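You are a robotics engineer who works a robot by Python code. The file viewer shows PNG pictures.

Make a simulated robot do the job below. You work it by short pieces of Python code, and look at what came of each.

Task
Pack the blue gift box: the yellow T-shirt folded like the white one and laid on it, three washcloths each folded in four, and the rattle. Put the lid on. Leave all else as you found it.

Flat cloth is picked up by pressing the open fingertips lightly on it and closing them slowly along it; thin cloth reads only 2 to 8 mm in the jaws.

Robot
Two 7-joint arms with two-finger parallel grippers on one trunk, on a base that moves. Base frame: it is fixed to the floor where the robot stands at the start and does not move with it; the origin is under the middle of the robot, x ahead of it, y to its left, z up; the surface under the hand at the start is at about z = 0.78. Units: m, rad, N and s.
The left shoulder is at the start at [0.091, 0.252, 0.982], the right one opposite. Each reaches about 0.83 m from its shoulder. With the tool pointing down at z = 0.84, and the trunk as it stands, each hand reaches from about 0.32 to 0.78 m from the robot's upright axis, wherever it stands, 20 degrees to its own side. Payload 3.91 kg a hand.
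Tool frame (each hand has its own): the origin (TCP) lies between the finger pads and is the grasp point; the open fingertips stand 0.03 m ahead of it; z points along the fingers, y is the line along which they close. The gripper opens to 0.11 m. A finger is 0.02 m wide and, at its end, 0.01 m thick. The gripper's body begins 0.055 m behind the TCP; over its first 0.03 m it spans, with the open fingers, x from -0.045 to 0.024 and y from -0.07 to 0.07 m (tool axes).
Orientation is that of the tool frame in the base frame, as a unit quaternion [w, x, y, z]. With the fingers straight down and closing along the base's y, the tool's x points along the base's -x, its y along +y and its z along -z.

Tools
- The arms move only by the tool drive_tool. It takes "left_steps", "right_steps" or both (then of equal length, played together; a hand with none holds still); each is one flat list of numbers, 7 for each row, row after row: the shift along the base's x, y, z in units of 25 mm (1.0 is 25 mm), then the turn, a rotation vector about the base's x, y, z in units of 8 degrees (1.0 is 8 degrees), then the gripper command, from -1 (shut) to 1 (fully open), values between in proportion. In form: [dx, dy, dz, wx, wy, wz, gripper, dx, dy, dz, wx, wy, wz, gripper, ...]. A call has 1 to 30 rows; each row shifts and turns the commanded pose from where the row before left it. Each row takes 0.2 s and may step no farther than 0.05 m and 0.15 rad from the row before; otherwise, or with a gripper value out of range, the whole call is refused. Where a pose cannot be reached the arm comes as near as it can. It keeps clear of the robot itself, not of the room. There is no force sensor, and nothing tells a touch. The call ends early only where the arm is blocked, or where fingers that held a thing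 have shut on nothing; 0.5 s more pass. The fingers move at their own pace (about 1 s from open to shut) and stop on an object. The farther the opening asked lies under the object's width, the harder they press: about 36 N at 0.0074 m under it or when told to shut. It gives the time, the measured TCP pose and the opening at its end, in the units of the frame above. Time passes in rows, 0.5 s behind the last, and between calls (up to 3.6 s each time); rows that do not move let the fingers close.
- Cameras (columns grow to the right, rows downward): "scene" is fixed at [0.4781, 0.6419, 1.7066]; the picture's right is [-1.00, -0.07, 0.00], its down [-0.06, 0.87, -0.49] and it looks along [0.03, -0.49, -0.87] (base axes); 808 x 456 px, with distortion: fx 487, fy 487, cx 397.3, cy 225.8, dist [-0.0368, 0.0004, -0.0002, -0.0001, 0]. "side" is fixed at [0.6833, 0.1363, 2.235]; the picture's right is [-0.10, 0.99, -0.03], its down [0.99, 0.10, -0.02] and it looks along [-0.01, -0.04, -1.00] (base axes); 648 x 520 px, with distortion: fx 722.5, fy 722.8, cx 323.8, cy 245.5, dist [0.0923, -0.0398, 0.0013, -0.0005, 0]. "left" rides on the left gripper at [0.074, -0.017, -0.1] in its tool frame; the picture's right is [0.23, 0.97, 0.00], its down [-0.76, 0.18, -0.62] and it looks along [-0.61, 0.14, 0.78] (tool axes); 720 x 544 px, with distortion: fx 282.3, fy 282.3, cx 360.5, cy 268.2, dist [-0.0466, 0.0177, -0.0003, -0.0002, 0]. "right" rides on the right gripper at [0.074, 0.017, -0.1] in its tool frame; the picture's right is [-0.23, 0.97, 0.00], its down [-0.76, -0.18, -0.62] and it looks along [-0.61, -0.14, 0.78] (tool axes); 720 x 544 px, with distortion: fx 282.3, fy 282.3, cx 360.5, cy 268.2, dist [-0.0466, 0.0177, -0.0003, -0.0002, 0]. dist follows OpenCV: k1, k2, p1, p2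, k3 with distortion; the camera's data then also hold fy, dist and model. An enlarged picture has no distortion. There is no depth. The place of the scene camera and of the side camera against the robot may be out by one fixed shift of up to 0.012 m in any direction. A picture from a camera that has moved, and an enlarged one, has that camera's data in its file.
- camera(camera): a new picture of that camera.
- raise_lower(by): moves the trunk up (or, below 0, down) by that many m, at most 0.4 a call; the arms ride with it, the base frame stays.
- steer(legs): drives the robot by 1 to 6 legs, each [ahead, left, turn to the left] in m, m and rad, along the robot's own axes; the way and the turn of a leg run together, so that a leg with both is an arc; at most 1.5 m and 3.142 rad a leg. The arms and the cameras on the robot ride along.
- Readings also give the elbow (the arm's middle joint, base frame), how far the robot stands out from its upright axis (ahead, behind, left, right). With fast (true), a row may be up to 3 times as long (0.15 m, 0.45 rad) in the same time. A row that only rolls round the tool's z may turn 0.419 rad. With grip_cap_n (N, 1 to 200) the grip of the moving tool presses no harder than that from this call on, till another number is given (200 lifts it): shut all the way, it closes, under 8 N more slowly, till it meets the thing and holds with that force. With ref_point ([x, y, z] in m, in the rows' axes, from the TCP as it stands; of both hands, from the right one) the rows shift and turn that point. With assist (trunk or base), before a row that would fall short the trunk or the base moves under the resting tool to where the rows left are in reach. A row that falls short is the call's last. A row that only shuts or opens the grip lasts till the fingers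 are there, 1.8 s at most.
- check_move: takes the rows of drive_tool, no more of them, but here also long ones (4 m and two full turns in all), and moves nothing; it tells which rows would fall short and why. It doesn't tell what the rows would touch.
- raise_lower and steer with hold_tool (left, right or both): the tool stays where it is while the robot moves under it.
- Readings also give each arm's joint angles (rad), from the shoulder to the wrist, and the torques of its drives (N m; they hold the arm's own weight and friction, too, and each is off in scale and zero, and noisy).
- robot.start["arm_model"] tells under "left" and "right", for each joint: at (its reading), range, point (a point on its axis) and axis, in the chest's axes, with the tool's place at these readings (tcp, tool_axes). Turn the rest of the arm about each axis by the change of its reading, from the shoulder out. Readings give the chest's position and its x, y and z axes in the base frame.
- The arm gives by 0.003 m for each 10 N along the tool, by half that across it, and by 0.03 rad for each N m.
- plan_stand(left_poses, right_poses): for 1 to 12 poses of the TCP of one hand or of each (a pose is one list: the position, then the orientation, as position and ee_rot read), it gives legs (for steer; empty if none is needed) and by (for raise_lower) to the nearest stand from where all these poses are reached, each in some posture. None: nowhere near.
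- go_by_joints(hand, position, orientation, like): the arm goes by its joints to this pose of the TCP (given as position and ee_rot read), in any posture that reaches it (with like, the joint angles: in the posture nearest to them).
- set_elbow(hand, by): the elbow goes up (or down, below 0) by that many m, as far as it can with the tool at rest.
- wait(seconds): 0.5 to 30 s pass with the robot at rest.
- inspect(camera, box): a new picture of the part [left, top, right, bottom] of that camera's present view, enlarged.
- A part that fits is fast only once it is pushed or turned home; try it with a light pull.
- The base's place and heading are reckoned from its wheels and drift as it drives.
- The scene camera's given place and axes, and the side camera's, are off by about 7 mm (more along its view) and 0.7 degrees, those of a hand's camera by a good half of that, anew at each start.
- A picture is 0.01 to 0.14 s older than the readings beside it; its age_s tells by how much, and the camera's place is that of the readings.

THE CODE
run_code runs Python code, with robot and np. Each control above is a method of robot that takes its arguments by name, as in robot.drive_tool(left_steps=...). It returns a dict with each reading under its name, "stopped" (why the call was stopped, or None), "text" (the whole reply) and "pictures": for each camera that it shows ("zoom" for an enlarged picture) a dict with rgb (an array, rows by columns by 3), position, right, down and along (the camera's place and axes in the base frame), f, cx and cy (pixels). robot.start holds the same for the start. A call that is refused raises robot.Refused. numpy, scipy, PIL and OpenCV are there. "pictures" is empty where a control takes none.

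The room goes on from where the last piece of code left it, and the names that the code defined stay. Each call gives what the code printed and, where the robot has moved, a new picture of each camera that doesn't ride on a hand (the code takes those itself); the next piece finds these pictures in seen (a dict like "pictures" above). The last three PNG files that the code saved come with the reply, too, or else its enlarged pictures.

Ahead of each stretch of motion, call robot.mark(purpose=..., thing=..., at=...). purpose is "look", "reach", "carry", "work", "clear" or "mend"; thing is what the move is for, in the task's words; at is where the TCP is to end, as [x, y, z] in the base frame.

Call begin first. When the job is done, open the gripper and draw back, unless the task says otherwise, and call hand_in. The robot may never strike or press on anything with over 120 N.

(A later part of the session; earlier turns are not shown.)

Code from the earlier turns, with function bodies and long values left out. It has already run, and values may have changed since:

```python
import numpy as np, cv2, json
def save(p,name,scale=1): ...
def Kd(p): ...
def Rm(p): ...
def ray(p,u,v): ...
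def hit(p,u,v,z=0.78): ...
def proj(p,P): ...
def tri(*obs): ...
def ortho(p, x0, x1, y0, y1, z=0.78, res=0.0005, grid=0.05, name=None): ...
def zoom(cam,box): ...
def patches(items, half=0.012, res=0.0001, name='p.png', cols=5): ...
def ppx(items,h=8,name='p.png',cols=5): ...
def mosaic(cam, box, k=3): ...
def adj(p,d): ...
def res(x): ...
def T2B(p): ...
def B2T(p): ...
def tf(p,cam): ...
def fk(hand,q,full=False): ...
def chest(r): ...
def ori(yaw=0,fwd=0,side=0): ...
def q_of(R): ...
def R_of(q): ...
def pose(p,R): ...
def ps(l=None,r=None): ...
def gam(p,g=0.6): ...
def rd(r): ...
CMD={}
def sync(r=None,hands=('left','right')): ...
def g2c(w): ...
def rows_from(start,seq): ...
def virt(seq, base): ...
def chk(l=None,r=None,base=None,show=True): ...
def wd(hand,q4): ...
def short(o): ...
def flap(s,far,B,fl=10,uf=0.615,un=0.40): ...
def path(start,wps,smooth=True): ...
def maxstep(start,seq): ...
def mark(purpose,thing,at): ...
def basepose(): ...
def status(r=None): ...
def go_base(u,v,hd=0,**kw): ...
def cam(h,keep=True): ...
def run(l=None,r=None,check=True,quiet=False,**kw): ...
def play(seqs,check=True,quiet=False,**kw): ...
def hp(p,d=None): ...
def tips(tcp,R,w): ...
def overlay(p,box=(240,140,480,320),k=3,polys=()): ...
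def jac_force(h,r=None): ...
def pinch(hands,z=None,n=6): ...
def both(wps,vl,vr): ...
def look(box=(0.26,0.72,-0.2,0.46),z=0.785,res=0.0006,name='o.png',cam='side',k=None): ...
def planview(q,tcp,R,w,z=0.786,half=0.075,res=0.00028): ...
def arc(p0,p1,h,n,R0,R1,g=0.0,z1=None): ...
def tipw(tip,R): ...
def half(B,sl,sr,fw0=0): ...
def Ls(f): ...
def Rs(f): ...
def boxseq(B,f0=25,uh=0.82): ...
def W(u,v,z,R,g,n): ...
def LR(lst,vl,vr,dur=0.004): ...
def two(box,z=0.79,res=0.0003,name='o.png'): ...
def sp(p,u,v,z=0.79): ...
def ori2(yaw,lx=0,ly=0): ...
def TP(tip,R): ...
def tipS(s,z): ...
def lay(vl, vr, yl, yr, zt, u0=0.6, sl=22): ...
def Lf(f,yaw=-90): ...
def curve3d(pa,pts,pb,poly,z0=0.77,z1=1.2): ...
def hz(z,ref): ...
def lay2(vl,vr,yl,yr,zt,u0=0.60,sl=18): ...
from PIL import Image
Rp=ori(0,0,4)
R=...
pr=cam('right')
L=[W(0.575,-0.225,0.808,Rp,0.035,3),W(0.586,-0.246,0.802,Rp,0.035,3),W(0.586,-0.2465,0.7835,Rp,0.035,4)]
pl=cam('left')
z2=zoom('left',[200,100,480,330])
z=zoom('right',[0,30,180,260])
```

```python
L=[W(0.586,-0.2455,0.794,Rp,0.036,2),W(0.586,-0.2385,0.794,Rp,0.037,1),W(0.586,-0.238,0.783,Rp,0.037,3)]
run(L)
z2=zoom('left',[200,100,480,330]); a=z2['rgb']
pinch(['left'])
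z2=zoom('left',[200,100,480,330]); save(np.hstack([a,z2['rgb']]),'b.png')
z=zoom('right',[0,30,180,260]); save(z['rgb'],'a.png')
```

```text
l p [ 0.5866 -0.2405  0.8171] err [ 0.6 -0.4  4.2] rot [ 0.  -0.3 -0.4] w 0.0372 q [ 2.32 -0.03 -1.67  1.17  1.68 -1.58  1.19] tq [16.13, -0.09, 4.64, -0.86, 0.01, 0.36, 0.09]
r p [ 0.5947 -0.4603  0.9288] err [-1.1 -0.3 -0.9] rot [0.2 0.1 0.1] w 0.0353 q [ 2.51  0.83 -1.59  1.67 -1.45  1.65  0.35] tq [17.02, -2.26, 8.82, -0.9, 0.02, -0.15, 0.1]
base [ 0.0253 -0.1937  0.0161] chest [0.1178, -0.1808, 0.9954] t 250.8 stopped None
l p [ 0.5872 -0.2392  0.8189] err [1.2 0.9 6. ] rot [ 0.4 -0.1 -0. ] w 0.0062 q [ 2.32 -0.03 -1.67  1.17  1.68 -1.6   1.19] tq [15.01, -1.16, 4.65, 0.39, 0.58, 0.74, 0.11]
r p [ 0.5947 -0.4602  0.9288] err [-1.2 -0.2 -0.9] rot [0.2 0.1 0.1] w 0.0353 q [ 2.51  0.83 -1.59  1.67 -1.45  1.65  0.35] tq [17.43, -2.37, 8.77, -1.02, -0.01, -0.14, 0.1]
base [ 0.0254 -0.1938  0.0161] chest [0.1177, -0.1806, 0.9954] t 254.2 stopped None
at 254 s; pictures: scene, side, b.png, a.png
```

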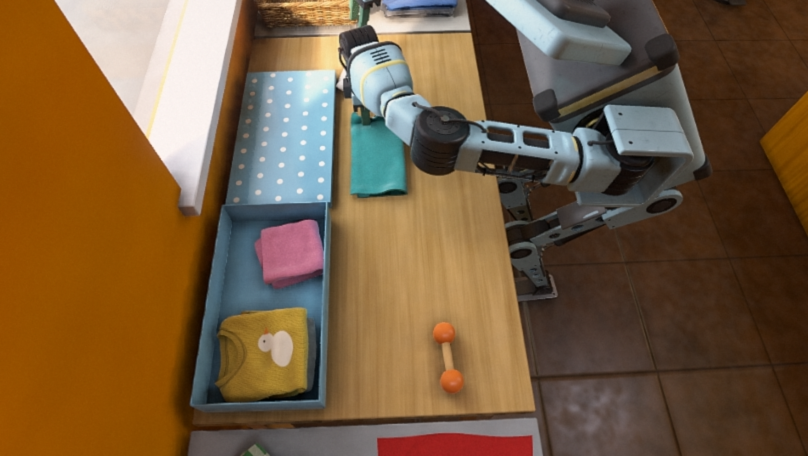

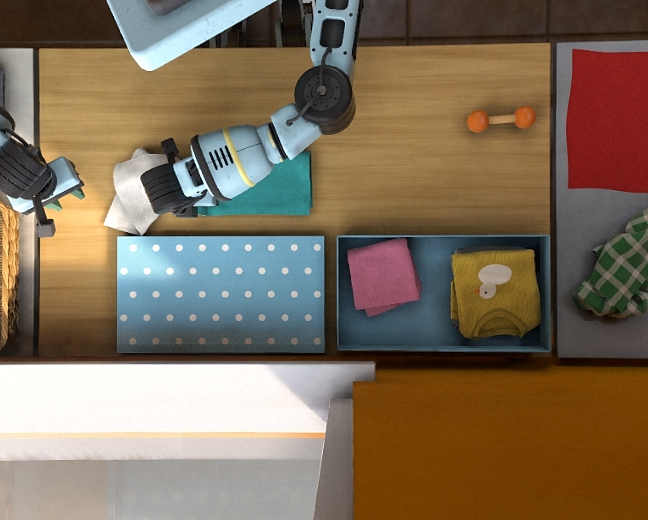

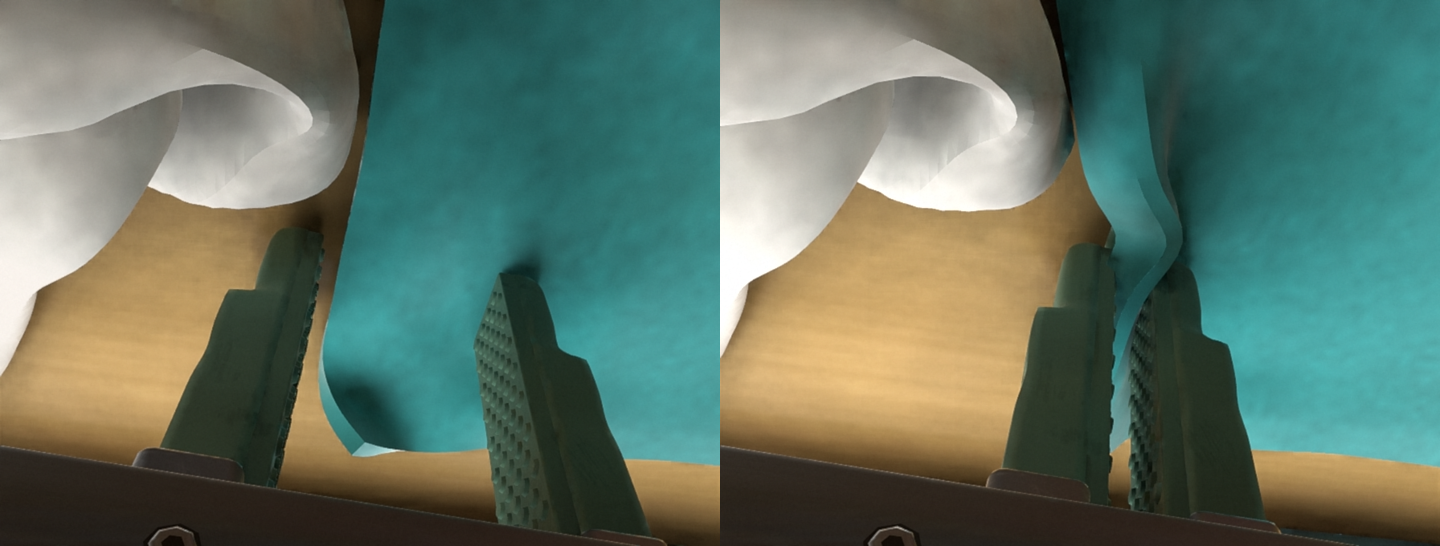

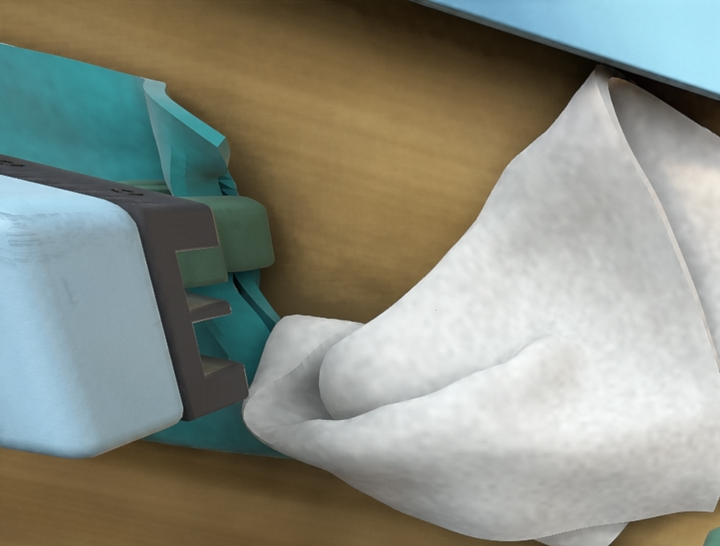

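```python
mark('work','teal washcloth',[0.585,-0.05,0.83])
L=[W(0.586,-0.236,0.800,ori(0,0,3),0,2),W(0.586,-0.218,0.832,ori(0,0,0),0,3),W(0.585,-0.185,0.858,ori(0,0,-5),0,3),W(0.584,-0.145,0.868,ori(0,0,-12),0,3)]
run(L)
pl=cam('left'); pr=cam('right')
Image.fromarray(np.hstack([pl['rgb'],pr['rgb']])).save('b.png')
two((0.46,0.68,-0.30,0.06),0.787,0.0005,'a.png')
```

```text
l p [ 0.5844 -0.1382  0.8975] err [0.4 0.5 0.2] rot [ 0.2  0.  -0.4] w 0.0045 q [ 2.36  0.4  -1.48  1.52  1.79 -1.54  1.13] tq [19.88, -0.3, 7.53, -1.0, 0.23, 0.27, 0.13]
r p [ 0.595  -0.4604  0.9285] err [-0.8 -0.4 -1.2] rot [0.2 0.1 0.1] w 0.0353 q [ 2.51  0.83 -1.59  1.67 -1.45  1.66  0.35] tq [17.16, -2.68, 8.83, -1.12, 0.03, -0.17, 0.1]
base [ 0.0254 -0.1937 -0.0985] chest [0.1181, -0.1811, 0.9951] t 256.9 stopped None
at 257 s; pictures: scene, side, b.png, a.png
```

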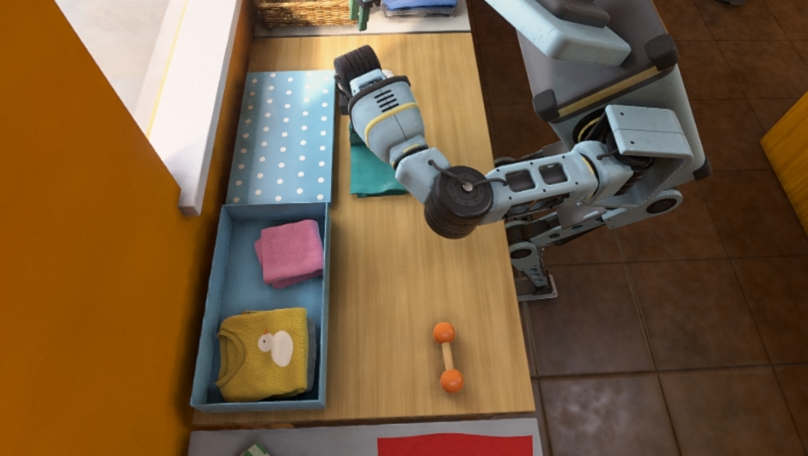

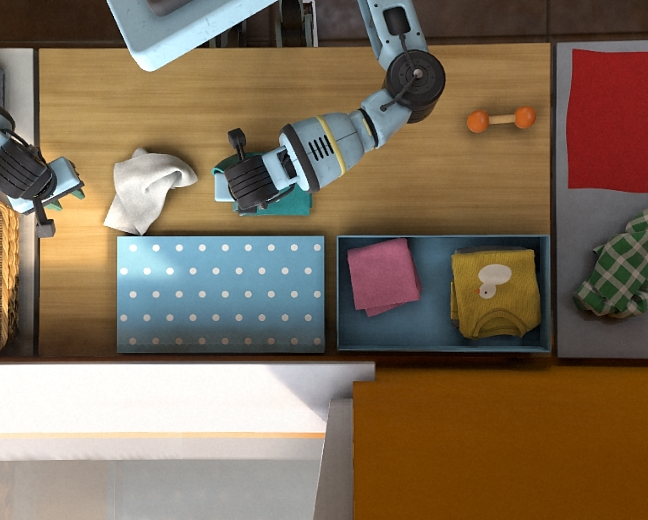

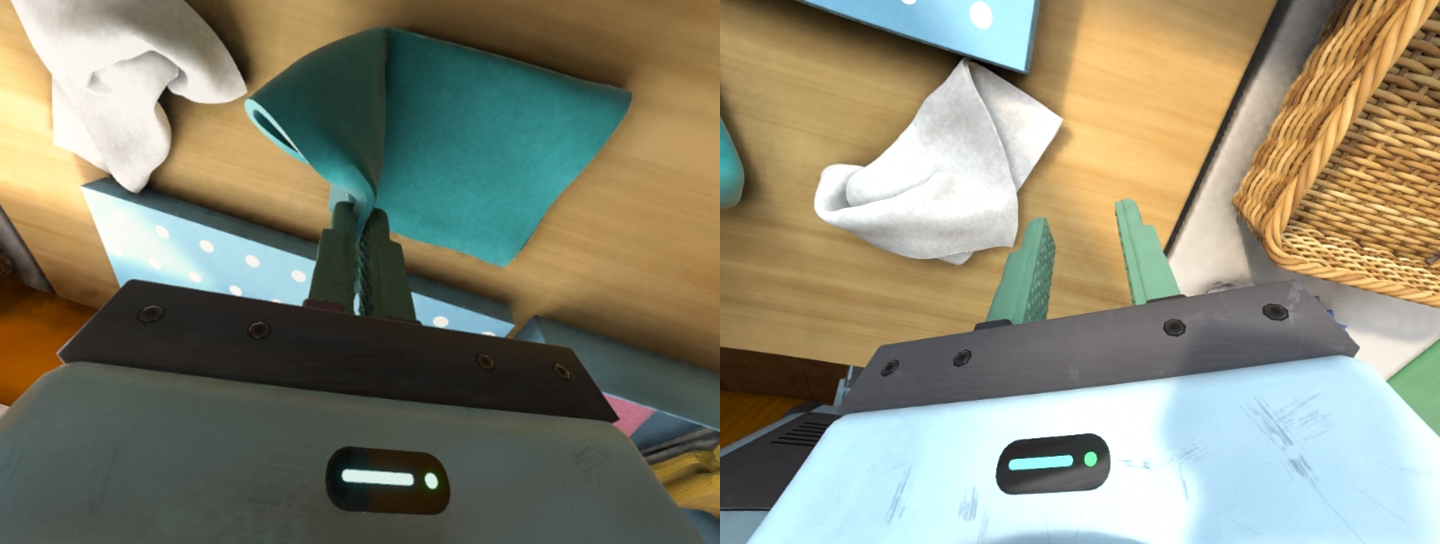

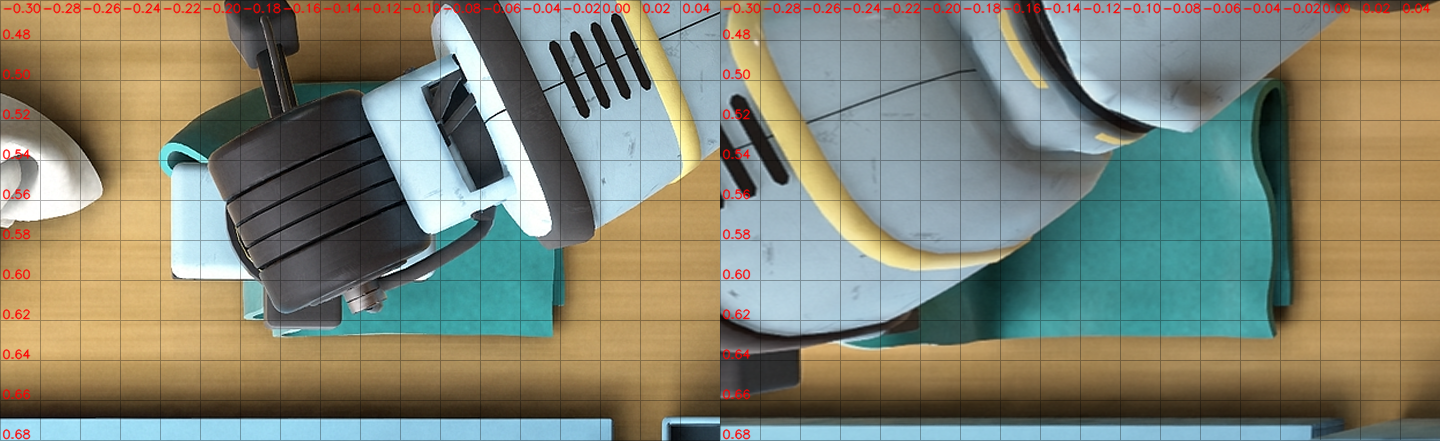

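```python
z2=zoom('left',[220,60,460,260]); a=z2['rgb']
L=[W(0.584,-0.105,0.860,ori(-3,0,-19),0,3),W(0.584,-0.068,0.838,ori(-5,0,-27),0,3),W(0.584,-0.050,0.815,ori(-5,0,-33),0,3)]
run(L)
pl=cam('left'); z2=zoom('left',[200,40,560,310])
save(np.hstack([a[:540],z2['rgb'][:540]]),'b.png')
two((0.46,0.68,-0.24,0.06),0.787,0.0004,'a.png')
```

```text
l p [ 0.5848 -0.0329  0.8404] err [0.8 0.8 0.2] rot [-0.2 -0.3 -0.2] w 0.0045 q [ 2.1   0.82 -1.37  1.69  1.89 -1.26  0.73] tq [18.14, 0.09, 8.09, 0.52, 0.37, 0.5, 0.13]
r p [ 0.595  -0.4603  0.9285] err [-0.8 -0.3 -1.2] rot [0.2 0.1 0.1] w 0.0353 q [ 2.51  0.83 -1.59  1.67 -1.45  1.65  0.35] tq [16.7, -2.43, 8.73, -0.59, 0.0, -0.17, 0.06]
base [ 0.0253 -0.1937  0.0161] chest [0.1179, -0.1809, 0.9962] t 259.1 stopped None
at 259 s; pictures: scene, side, b.png, a.png
```

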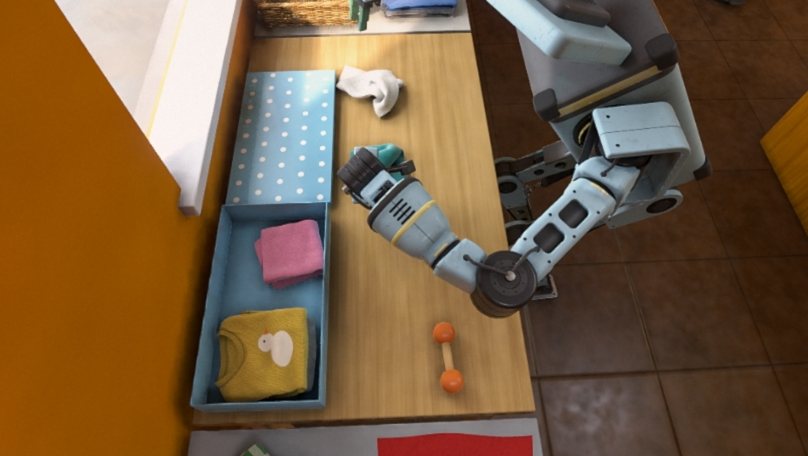

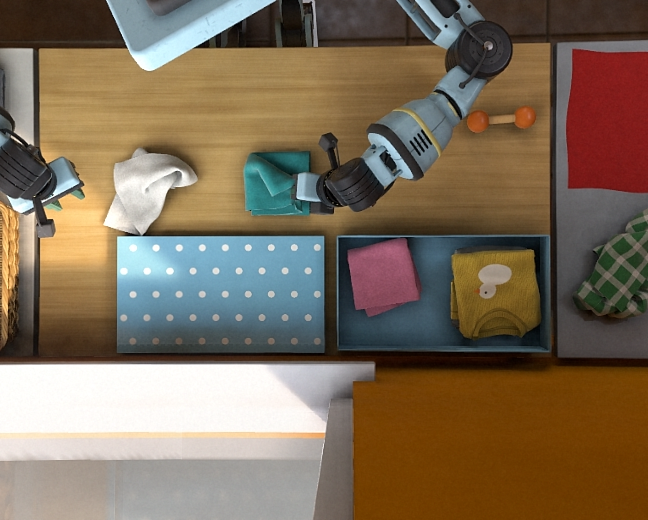

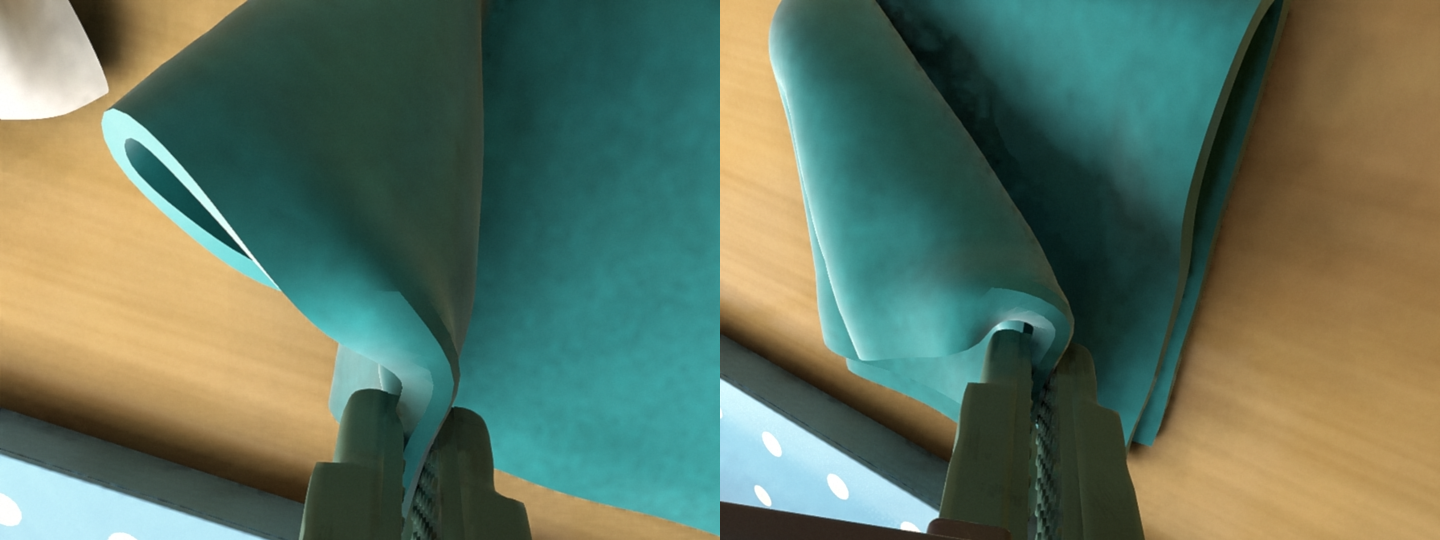

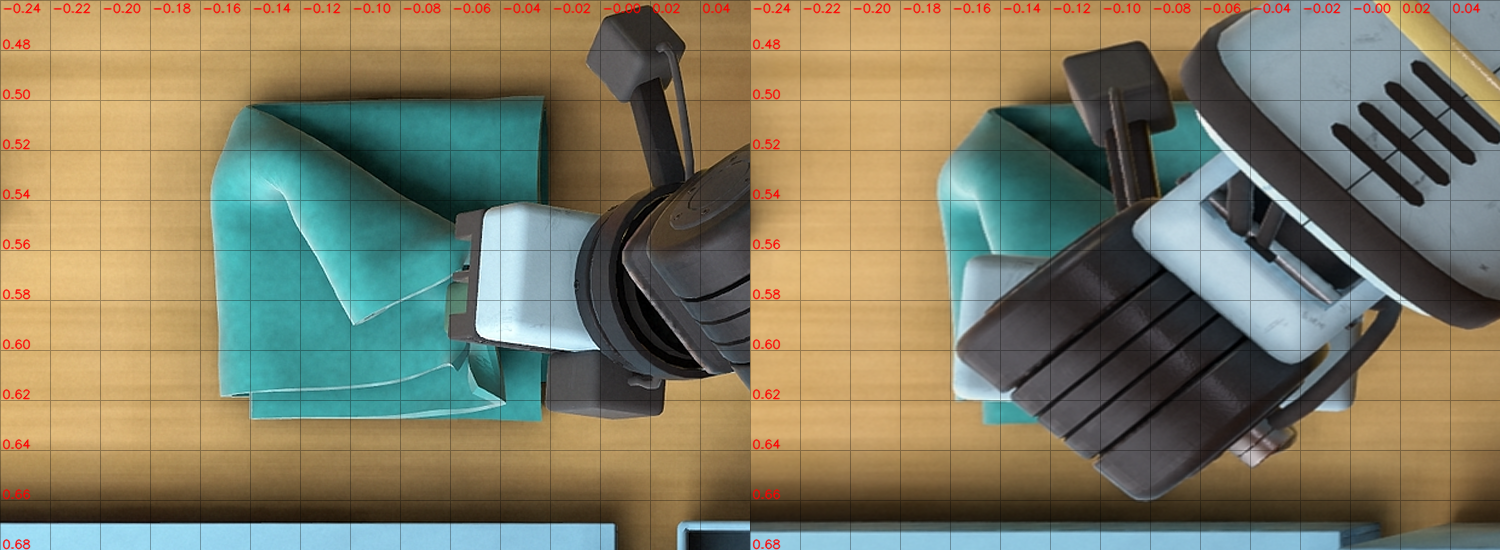

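```python
pl=cam('left'); save(pl['rgb'],'a.png')
zs=zoom('side',[232,135,332,225]); save(zs['rgb'],'b.png')
zc=zoom('scene',[335,125,425,205]); save(zc['rgb'],'c.png')
```

```text
at 259 s; pictures: a.png, b.png, c.png
```

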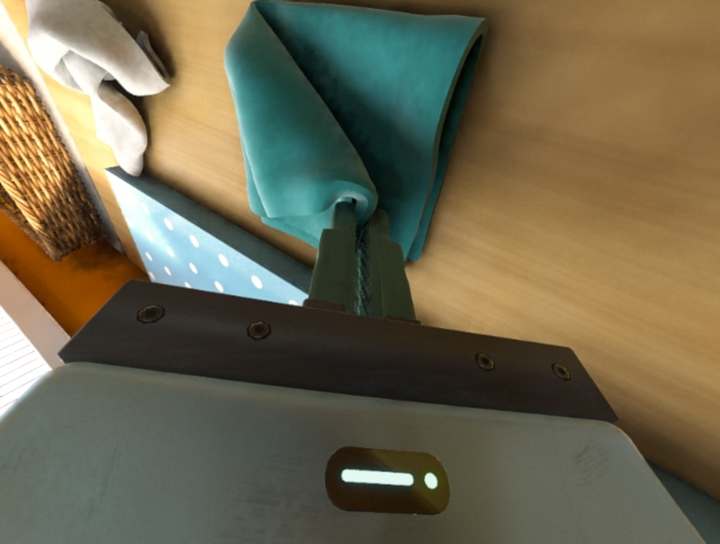

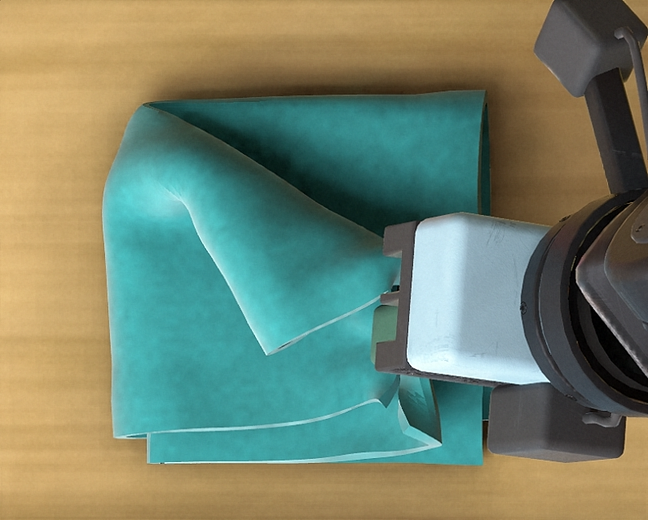

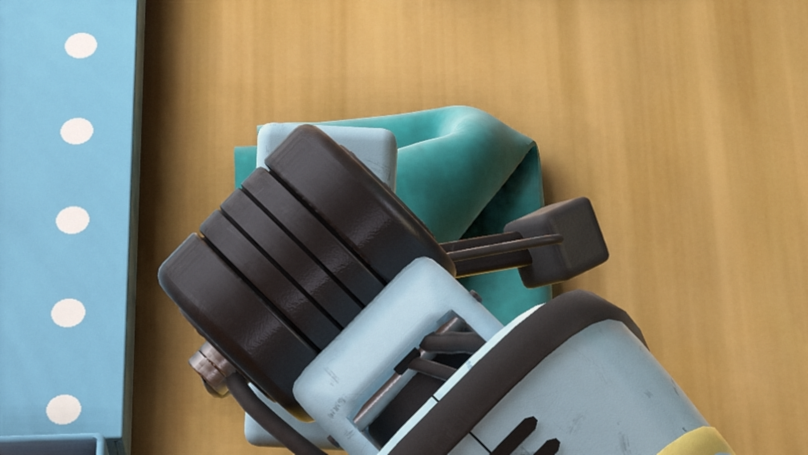

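```python
S=tf(zs,'side'); H=hp(pl); C=tf(zc,'scene')
print('corner',tri((S,268,353),(H,268,218)))
print('near crease pt',tri((S,148,103),(H,255,2),(C,535,142)))
print('far crease top',tri((S,114,437),(H,250,210)))
print('near-left corner top',tri((S,485,91),(H,486,18)))
print('ridge bend',tri((S,180,198),(C,455,130)))
print('far-left lower',tri((S,482,464),(H,410,262)))
```

```text
corner (array([ 0.5923, -0.0932,  0.8368]), [0.0011451786850876456, 0.0011451786850875403])
near crease pt (array([ 0.5024, -0.1381,  0.7966]), [0.0010857789674151258, 0.0027395733072384863, 0.0018970616416827339])
far crease top (array([ 0.6192, -0.1489,  0.8064]), [0.00016937786978567446, 0.00016937786978573285])
near-left corner top (array([ 0.4978, -0.0224,  0.7918]), [0.0016506565695290428, 0.0016506565695288903])
ridge bend (array([ 0.5381, -0.1243,  0.821 ]), [0.0010688046093360773, 0.0010688046093362666])
far-left lower (array([ 0.6265, -0.027 ,  0.7697]), [0.002463857765172721, 0.0024638577651726707])
at 259 s; pictures: none, as the robot has not moved
```

```python
mark('clear','teal washcloth',[0.575,0.01,0.88])
L=[W(0.583,-0.044,0.803,ori(-8,3,-33),0,3),W(0.582,-0.040,0.805,ori(-8,3,-28),0.015,2),W(0.580,-0.025,0.803,ori(-8,3,-17),0.025,3),W(0.578,-0.004,0.800,ori(-8,3,-9),0.028,3),W(0.577,0.006,0.815,ori(-8,3,-9),0.028,2),W(0.575,0.012,0.85,ori(-8,3,-12),0.028,3)]
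run(L)
pl=cam('left'); save(pl['rgb'],'b.png')
two((0.46,0.68,-0.24,0.06),0.795,0.0004,'a.png')
```

```text
l p [0.575  0.0183 0.8798] err [1.5 0.1 0.5] rot [ 0.2  0.1 -0.4] w 0.0283 q [ 2.29  0.82 -1.44  1.74  1.74 -1.56  0.8 ] tq [17.26, -0.33, 7.87, -0.67, 0.15, 0.3, 0.06]
r p [ 0.595  -0.4604  0.9285] err [-0.8 -0.4 -1.2] rot [0.2 0.1 0.1] w 0.0353 q [ 2.51  0.83 -1.59  1.67 -1.45  1.65  0.35] tq [17.5, -2.06, 9.14, -0.74, -0.06, -0.16, 0.02]
base [ 0.0254 -0.1938  0.0161] chest [0.1179, -0.181, 0.9961] t 262.7 stopped None
at 263 s; pictures: scene, side, b.png, a.png
```

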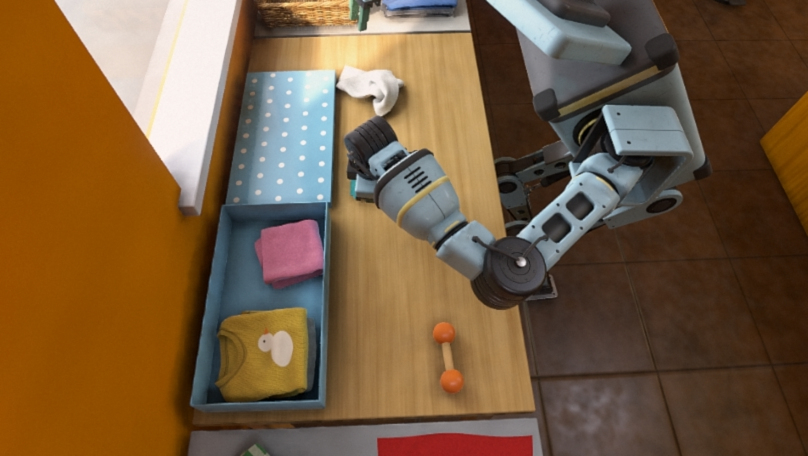

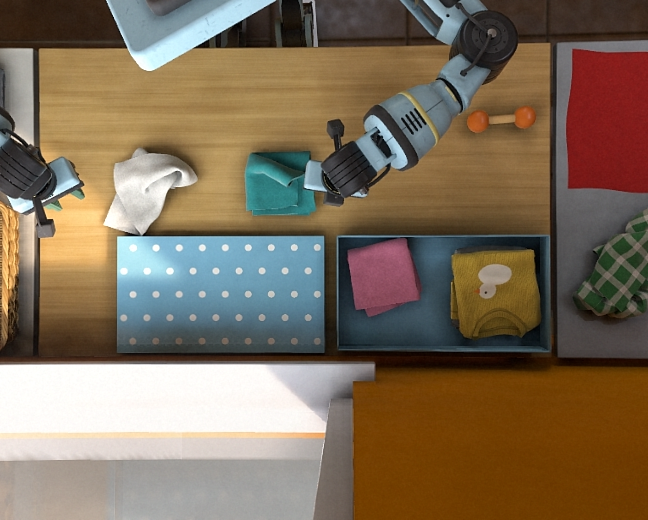

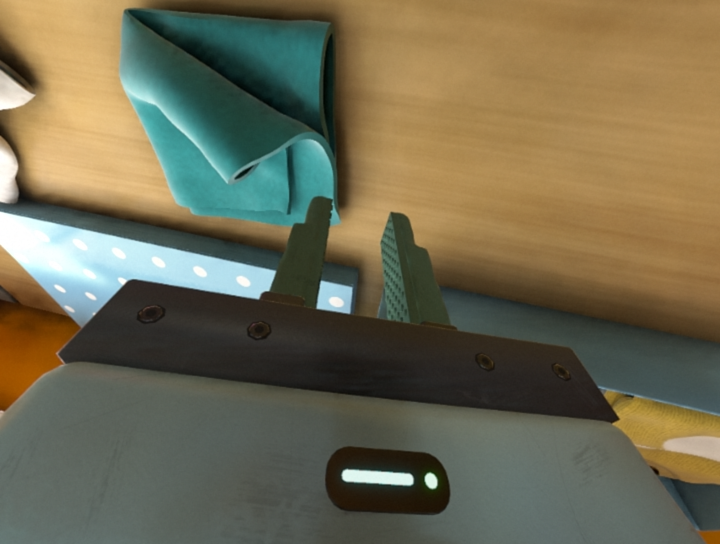

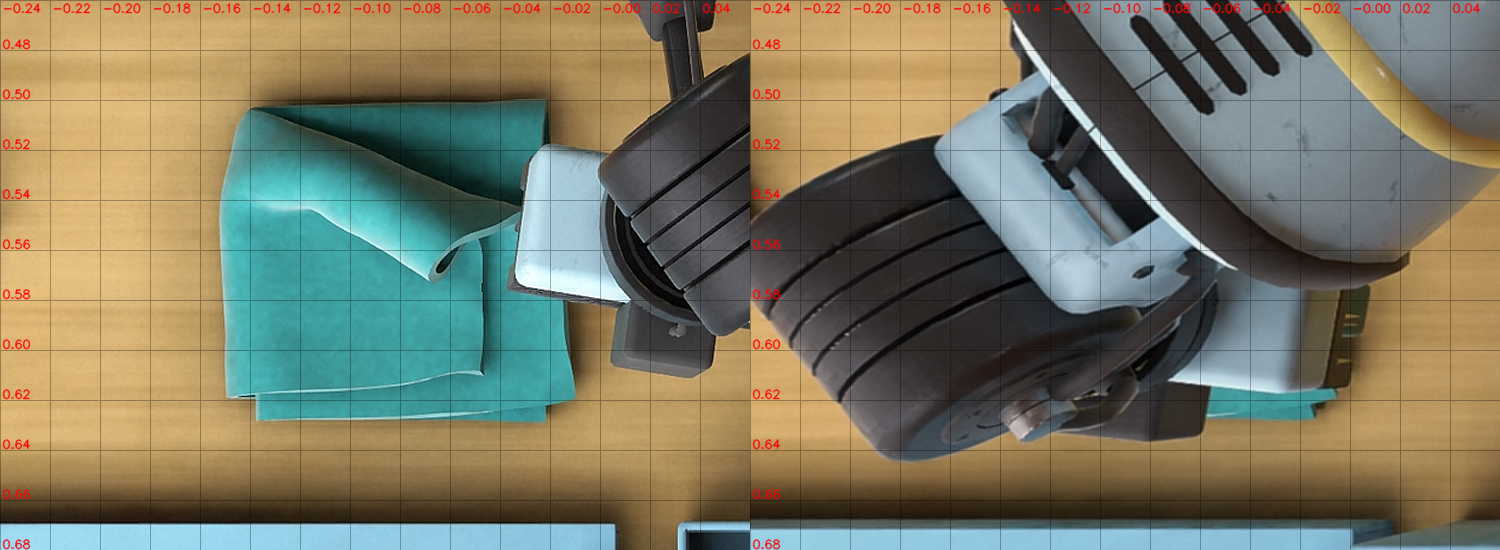

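```python
zs=zoom('side',[232,135,332,225]); save(zs['rgb'],'b.png')
zl=zoom('left',[100,0,400,240]); save(zl['rgb'],'a.png')
S=tf(zs,'side'); H=hp(pl); HZ=hz(zl,pl)
```

```text
at 263 s; pictures: b.png, a.png
```

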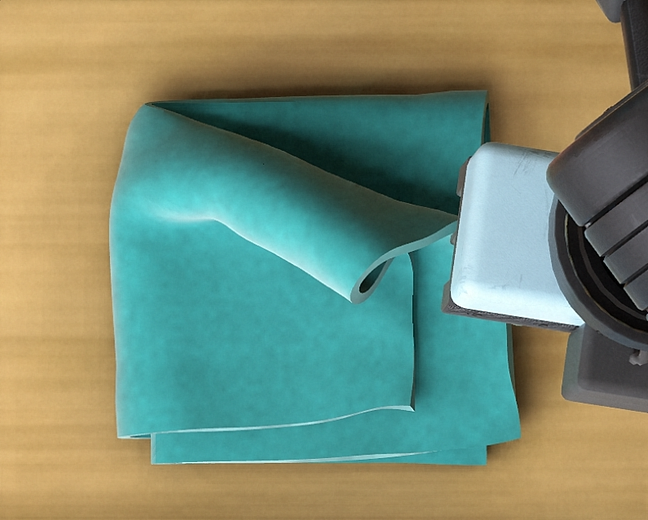

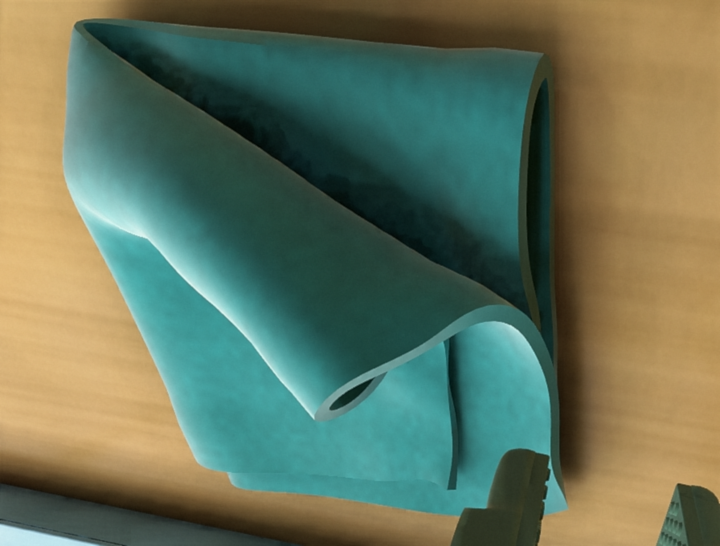

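```python
print('corner',tri((S,355,302),(HZ,318,419)))
print('tube end in',tri((S,388,260),(HZ,385,372)))
print('ridge bend',tri((S,218,220),(HZ,150,238)))
print('outer far corner',tri((S,414,409),(HZ,456,488)))
print('inner far corner',tri((S,520,438),(HZ,566,510)))
print('P0',tri((S,148,103),(HZ,80,20)))
for px in [(450,328),(495,310),(530,330),(550,380)]:
    print(px,[np.round(hit(HZ,*px,z=z),3) for z in (0.80,0.81,0.82,0.83)])
```

```text
corner (array([ 0.5741, -0.0653,  0.8393]), [0.003234096305356408, 0.0032340963053562365])
tube end in (array([ 0.5613, -0.0528,  0.8285]), [3.638349808854343e-05, 3.638349808854045e-05])
ridge bend (array([ 0.5428, -0.1129,  0.8228]), [0.004513950067582822, 0.004513950067582867])
outer far corner (array([ 0.6094, -0.047 ,  0.8033]), [0.0012421468073730072, 0.0012421468073730336])
inner far corner (array([ 0.6189, -0.0116,  0.7897]), [0.0013982463341028642, 0.001398246334102862])
P0 (array([ 0.501 , -0.139 ,  0.7952]), [0.0022135611644099958, 0.002213561164410204])
(450, 328) [array([ 0.558, -0.047,  0.8  ]), array([ 0.554, -0.042,  0.81 ]), array([ 0.551, -0.038,  0.82 ]), array([ 0.547, -0.033,  0.83 ])]
(495, 310) [array([ 0.551, -0.033,  0.8  ]), array([ 0.548, -0.029,  0.81 ]), array([ 0.545, -0.025,  0.82 ]), array([ 0.542, -0.021,  0.83 ])]
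(530, 330) [array([ 0.555, -0.023,  0.8  ]), array([ 0.552, -0.019,  0.81 ]), array([ 0.548, -0.016,  0.82 ]), array([ 0.545, -0.013,  0.83 ])]
(550, 380) [array([ 0.568, -0.017,  0.8  ]), array([ 0.564, -0.014,  0.81 ]), array([ 0.56 , -0.011,  0.82 ]), array([ 0.556, -0.008,  0.83 ])]
at 263 s; pictures: none, as the robot has not moved
```

```python
mark('mend','teal washcloth',[0.505,-0.035,0.85])
Rs_=ori(-12,-6,-6)
L=[W(0.603,-0.035,0.850,ori(-10,0,-9),0.026,3),W(0.608,-0.074,0.828,Rs_,0.024,3),W(0.590,-0.076,0.821,Rs_,0.024,2),W(0.560,-0.066,0.830,Rs_,0.024,3),W(0.530,-0.053,0.828,Rs_,0.024,3),W(0.503,-0.042,0.818,Rs_,0.024,3),W(0.497,-0.025,0.832,ori(-10,-3,-8),0.028,2),W(0.53,0.03,0.85,ori(-4,0,-12),0.04,3)]
run(L)
pl=cam('left'); save(pl['rgb'],'b.png')
two((0.46,0.68,-0.24,0.06),0.795,0.0004,'a.png')
```

```text
l p [0.5308 0.037  0.8807] err [0.8 0.8 1.4] rot [ 0.  -0.  -0.2] w 0.0395 q [ 2.3   0.93 -1.43  1.89  1.81 -1.58  0.91] tq [15.9, -1.34, 7.66, -0.77, 0.25, 0.22, 0.11]
r p [ 0.5953 -0.4602  0.9284] err [-0.6 -0.2 -1.3] rot [0.2 0.1 0.1] w 0.0353 q [ 2.51  0.83 -1.59  1.67 -1.45  1.65  0.35] tq [17.2, -2.29, 9.03, -0.73, -0.03, -0.2, 0.04]
base [ 0.0254 -0.1937  0.0161] chest [0.118, -0.1809, 0.9952] t 268.3 stopped None
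at 268 s; pictures: scene, side, b.png, a.png
```

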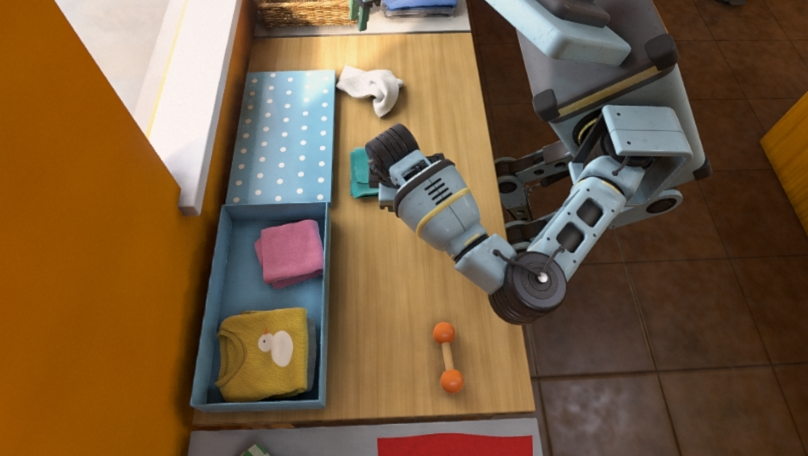

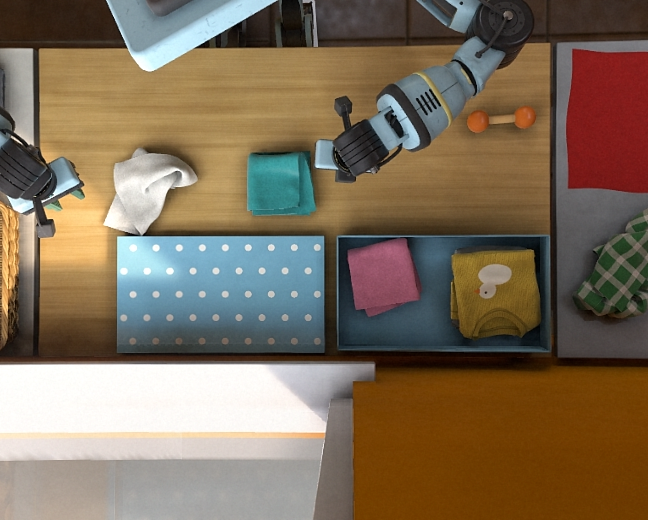

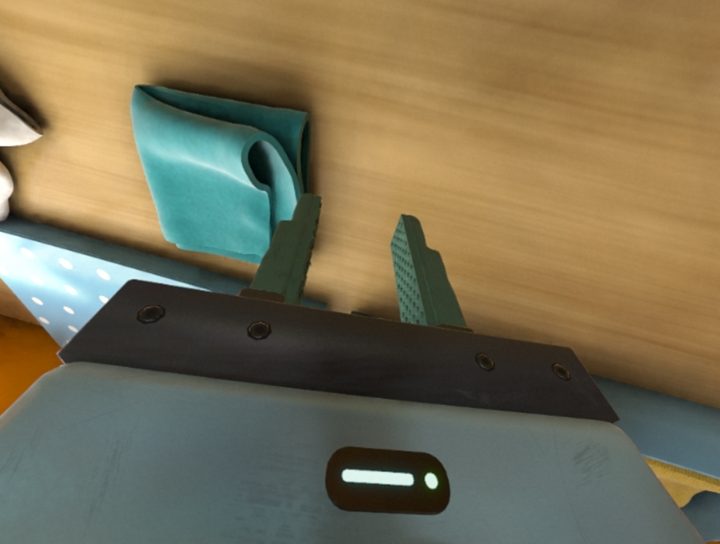

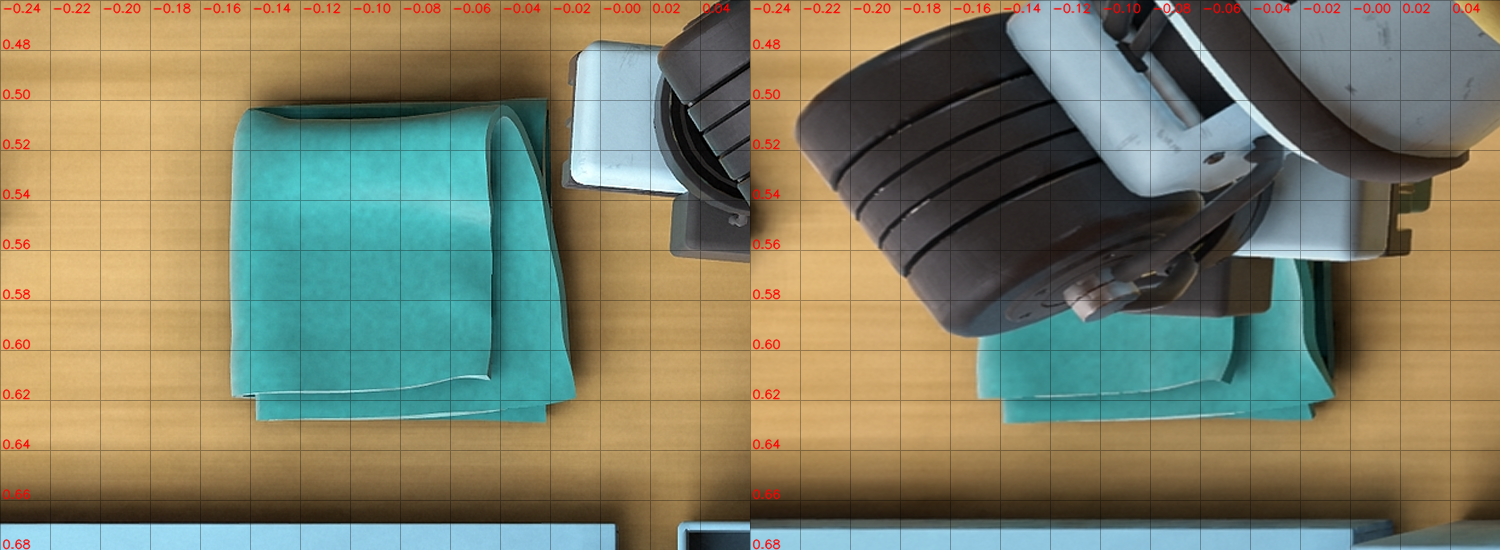

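```python
zs=zoom('side',[335,230,435,330]); save(zs['rgb'],'a.png')
zc=zoom('scene',[235,205,345,300]); save(zc['rgb'],'b.png')
zl=zoom('left',[110,60,350,280]); save(zl['rgb'],'c.png')
```

```text
at 268 s; pictures: a.png, b.png, c.png
```

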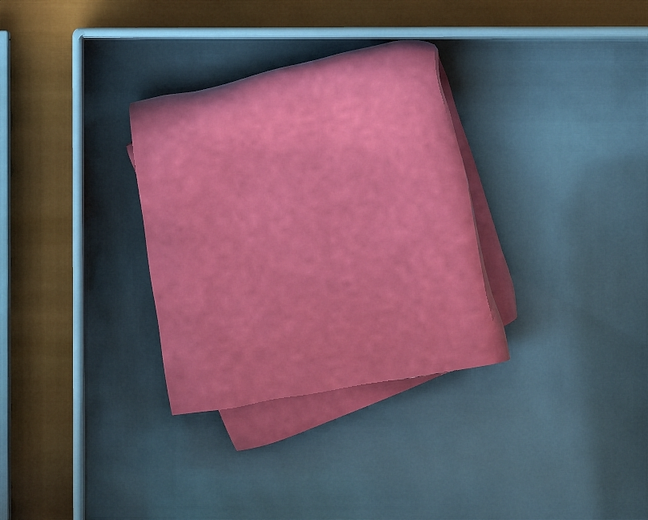

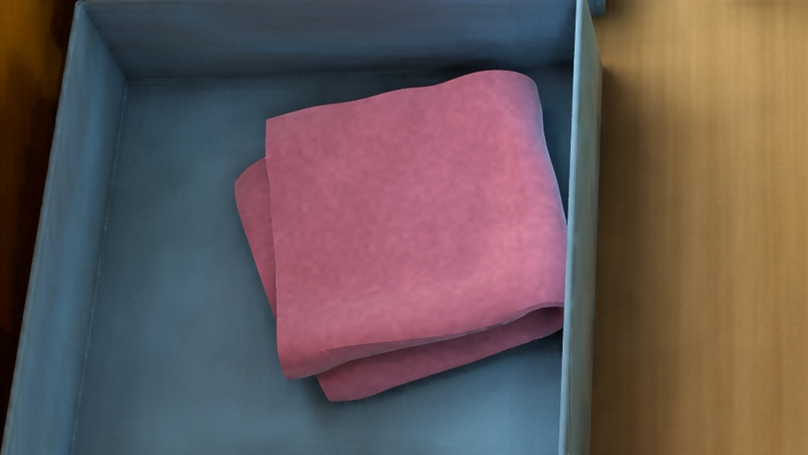

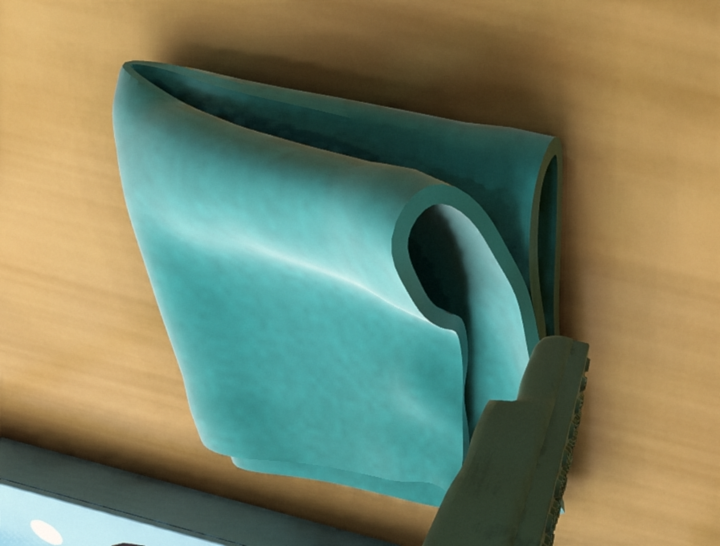

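```python
S=tf(zs,'side'); C=tf(zc,'scene'); HZ=hz(zl,pl)
print('pink far-right top',tri((S,172,414),(C,267,120)))
print('pink far-left top',tri((S,508,358),(C,290,378)))
print('pink far-right low',tri((S,238,450),(C,235,183)))
print('pink far-left low',tri((S,514,320),(C,335,401)))
print('pink near-right',tri((S,131,103),(C,520,75)))
print('pink near-left top',tri((S,436,50),(C,560,305)))
zs2=zoom('side',[232,135,332,225]); save(zs2['rgb'],'a.png'); S2=tf(zs2,'side')
```

```text
pink far-right top (array([0.8158, 0.0689, 0.7988]), [0.00010218505120378187, 0.0001021850512034997])
pink far-left top (array([0.7935, 0.1958, 0.8024]), [0.0006539723800531748, 0.0006539723800530188])
pink far-right low (array([0.8304, 0.0942, 0.7875]), [2.747855924225242e-05, 2.7478559242309688e-05])
pink far-left low (array([0.7793, 0.1995, 0.7843]), [0.0015371239054652241, 0.0015371239054652462])
pink near-right (array([0.7   , 0.0544, 0.8075]), [0.002813572085206778, 0.002813572085206791])
pink near-left top (array([0.6789, 0.1691, 0.809 ]), [0.0014857831546001231, 0.0014857831546001283])
at 268 s; pictures: a.png
```

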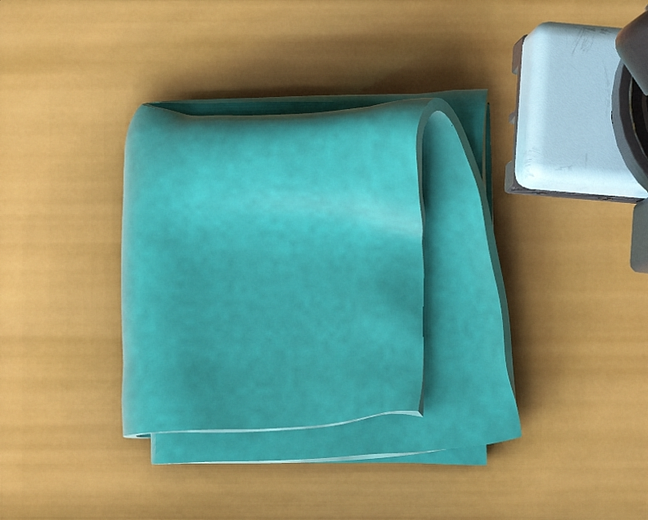

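```python
print('tube top',tri((S2,437,98),(HZ,443,184)))
print('tube inner kink',tri((S2,424,228),(HZ,460,320)))
print('far crease outer',tri((S2,124,436),(HZ,206,450)))
print('far crease inner',tri((S2,152,463),(HZ,233,466)))
print('low tube',tri((S2,486,90),(HZ,556,138)))
```

```text
tube top (array([ 0.5051, -0.0373,  0.8206]), [0.0007976274234178214, 0.0007976274234179642])
tube inner kink (array([ 0.5472, -0.0434,  0.8029]), [0.0011403701804237809, 0.0011403701804236922])
far crease outer (array([ 0.6193, -0.1451,  0.8066]), [0.0002898990652663547, 0.0002898990652662875])
far crease inner (array([ 0.6273, -0.1372,  0.8037]), [0.0013859082708719155, 0.0013859082708718505])
low tube (array([ 0.4974, -0.0228,  0.7845]), [0.0008728268409543397, 0.0008728268409543254])
at 268 s; pictures: none, as the robot has not moved
```

```python
Rq=ori(-90,-8,0)
L=[W(0.575,-0.02,0.86,ori(-35,-2,-7),0.043,5),W(0.606,-0.074,0.83,ori(-80,-7,-1),0.043,6),W(0.611,-0.082,0.808,Rq,0.043,3)]
print(short(chk(L,None,show=False)))
for b in [None,(0.05,-0.19,0),(0.05,-0.1,0)]:
    for f in (5,10,15,20):
        T=[W(0.6,-0.05,0.96,ori(-45,10,0),0,10),W(0.79,0.08,0.94,ori(0,f+5,0),0,8),W(0.79,0.10,0.90,ori(0,f+3,0),0,8),W(0.79,0.16,0.81,ori(0,f,0),0,8),W(0.79,0.20,0.81,ori(0,f,0),0,8)]
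        print(b,f,short(chk(T,None,base=b,show=False)))
```

```text
OK
None 5 l:row 2, 3, 4, 5 (row 2: the arm is stretched; short by 0.023 m and 0.07 rad; no clear posture reaches the last pose from here; it does with the base 0.1 m ahead and 0.0 to the left; it does with the tool turned by [0.401, -0.332, 0.035] rad about the base axes
None 10 l:row 4, 5 (row 4: the arm is stretched; short by 0.024 m and 0.017 rad
None 15 OK
None 20 OK
(0.05, -0.19, 0) 5 l:row 5 (row 5: the arm is stretched; short by 0.02 m and 0.0 rad
(0.05, -0.19, 0) 10 OK
(0.05, -0.19, 0) 15 OK
(0.05, -0.19, 0) 20 OK
(0.05, -0.1, 0) 5 OK
(0.05, -0.1, 0) 10 OK
(0.05, -0.1, 0) 15 OK
(0.05, -0.1, 0) 20 OK
at 268 s; pictures: scene, side
```

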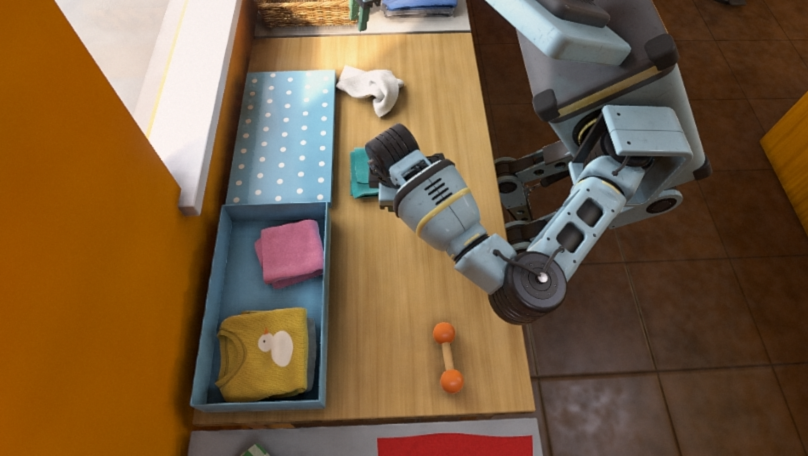

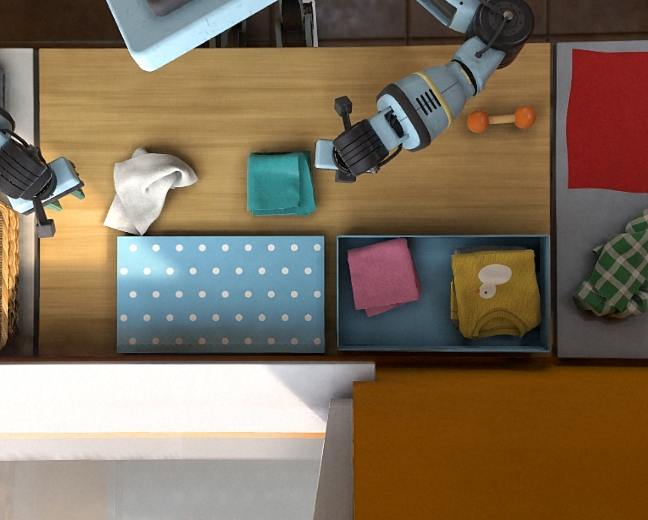

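```python
mark('reach','teal washcloth',[0.615,-0.082,0.814])
run(L)
pl=cam('left'); z2=zoom('left',[200,80,520,330]); save(z2['rgb'],'b.png')
planview(hp(pl),CMD['left'][0],CMD['left'][1],0.043,z=0.792)
```

```text
l p [ 0.6152 -0.0818  0.8385] err [0.  0.2 0.8] rot [-0.   0.  -0.6] w 0.0426 q [ 2.24  0.35 -1.48  1.29  1.68 -1.76 -0.62] tq [20.52, -0.31, 7.03, 0.43, 0.03, -0.03, 0.13]
r p [ 0.5953 -0.4601  0.9284] err [-0.6 -0.1 -1.3] rot [0.2 0.1 0.1] w 0.0353 q [ 2.51  0.83 -1.59  1.67 -1.45  1.65  0.35] tq [17.42, -1.79, 8.7, -0.93, -0.01, -0.14, 0.05]
base [ 0.0254 -0.1937  0.0161] chest [0.1179, -0.1809, 0.9956] t 271.6 stopped None
at 272 s; pictures: scene, side, b.png
```

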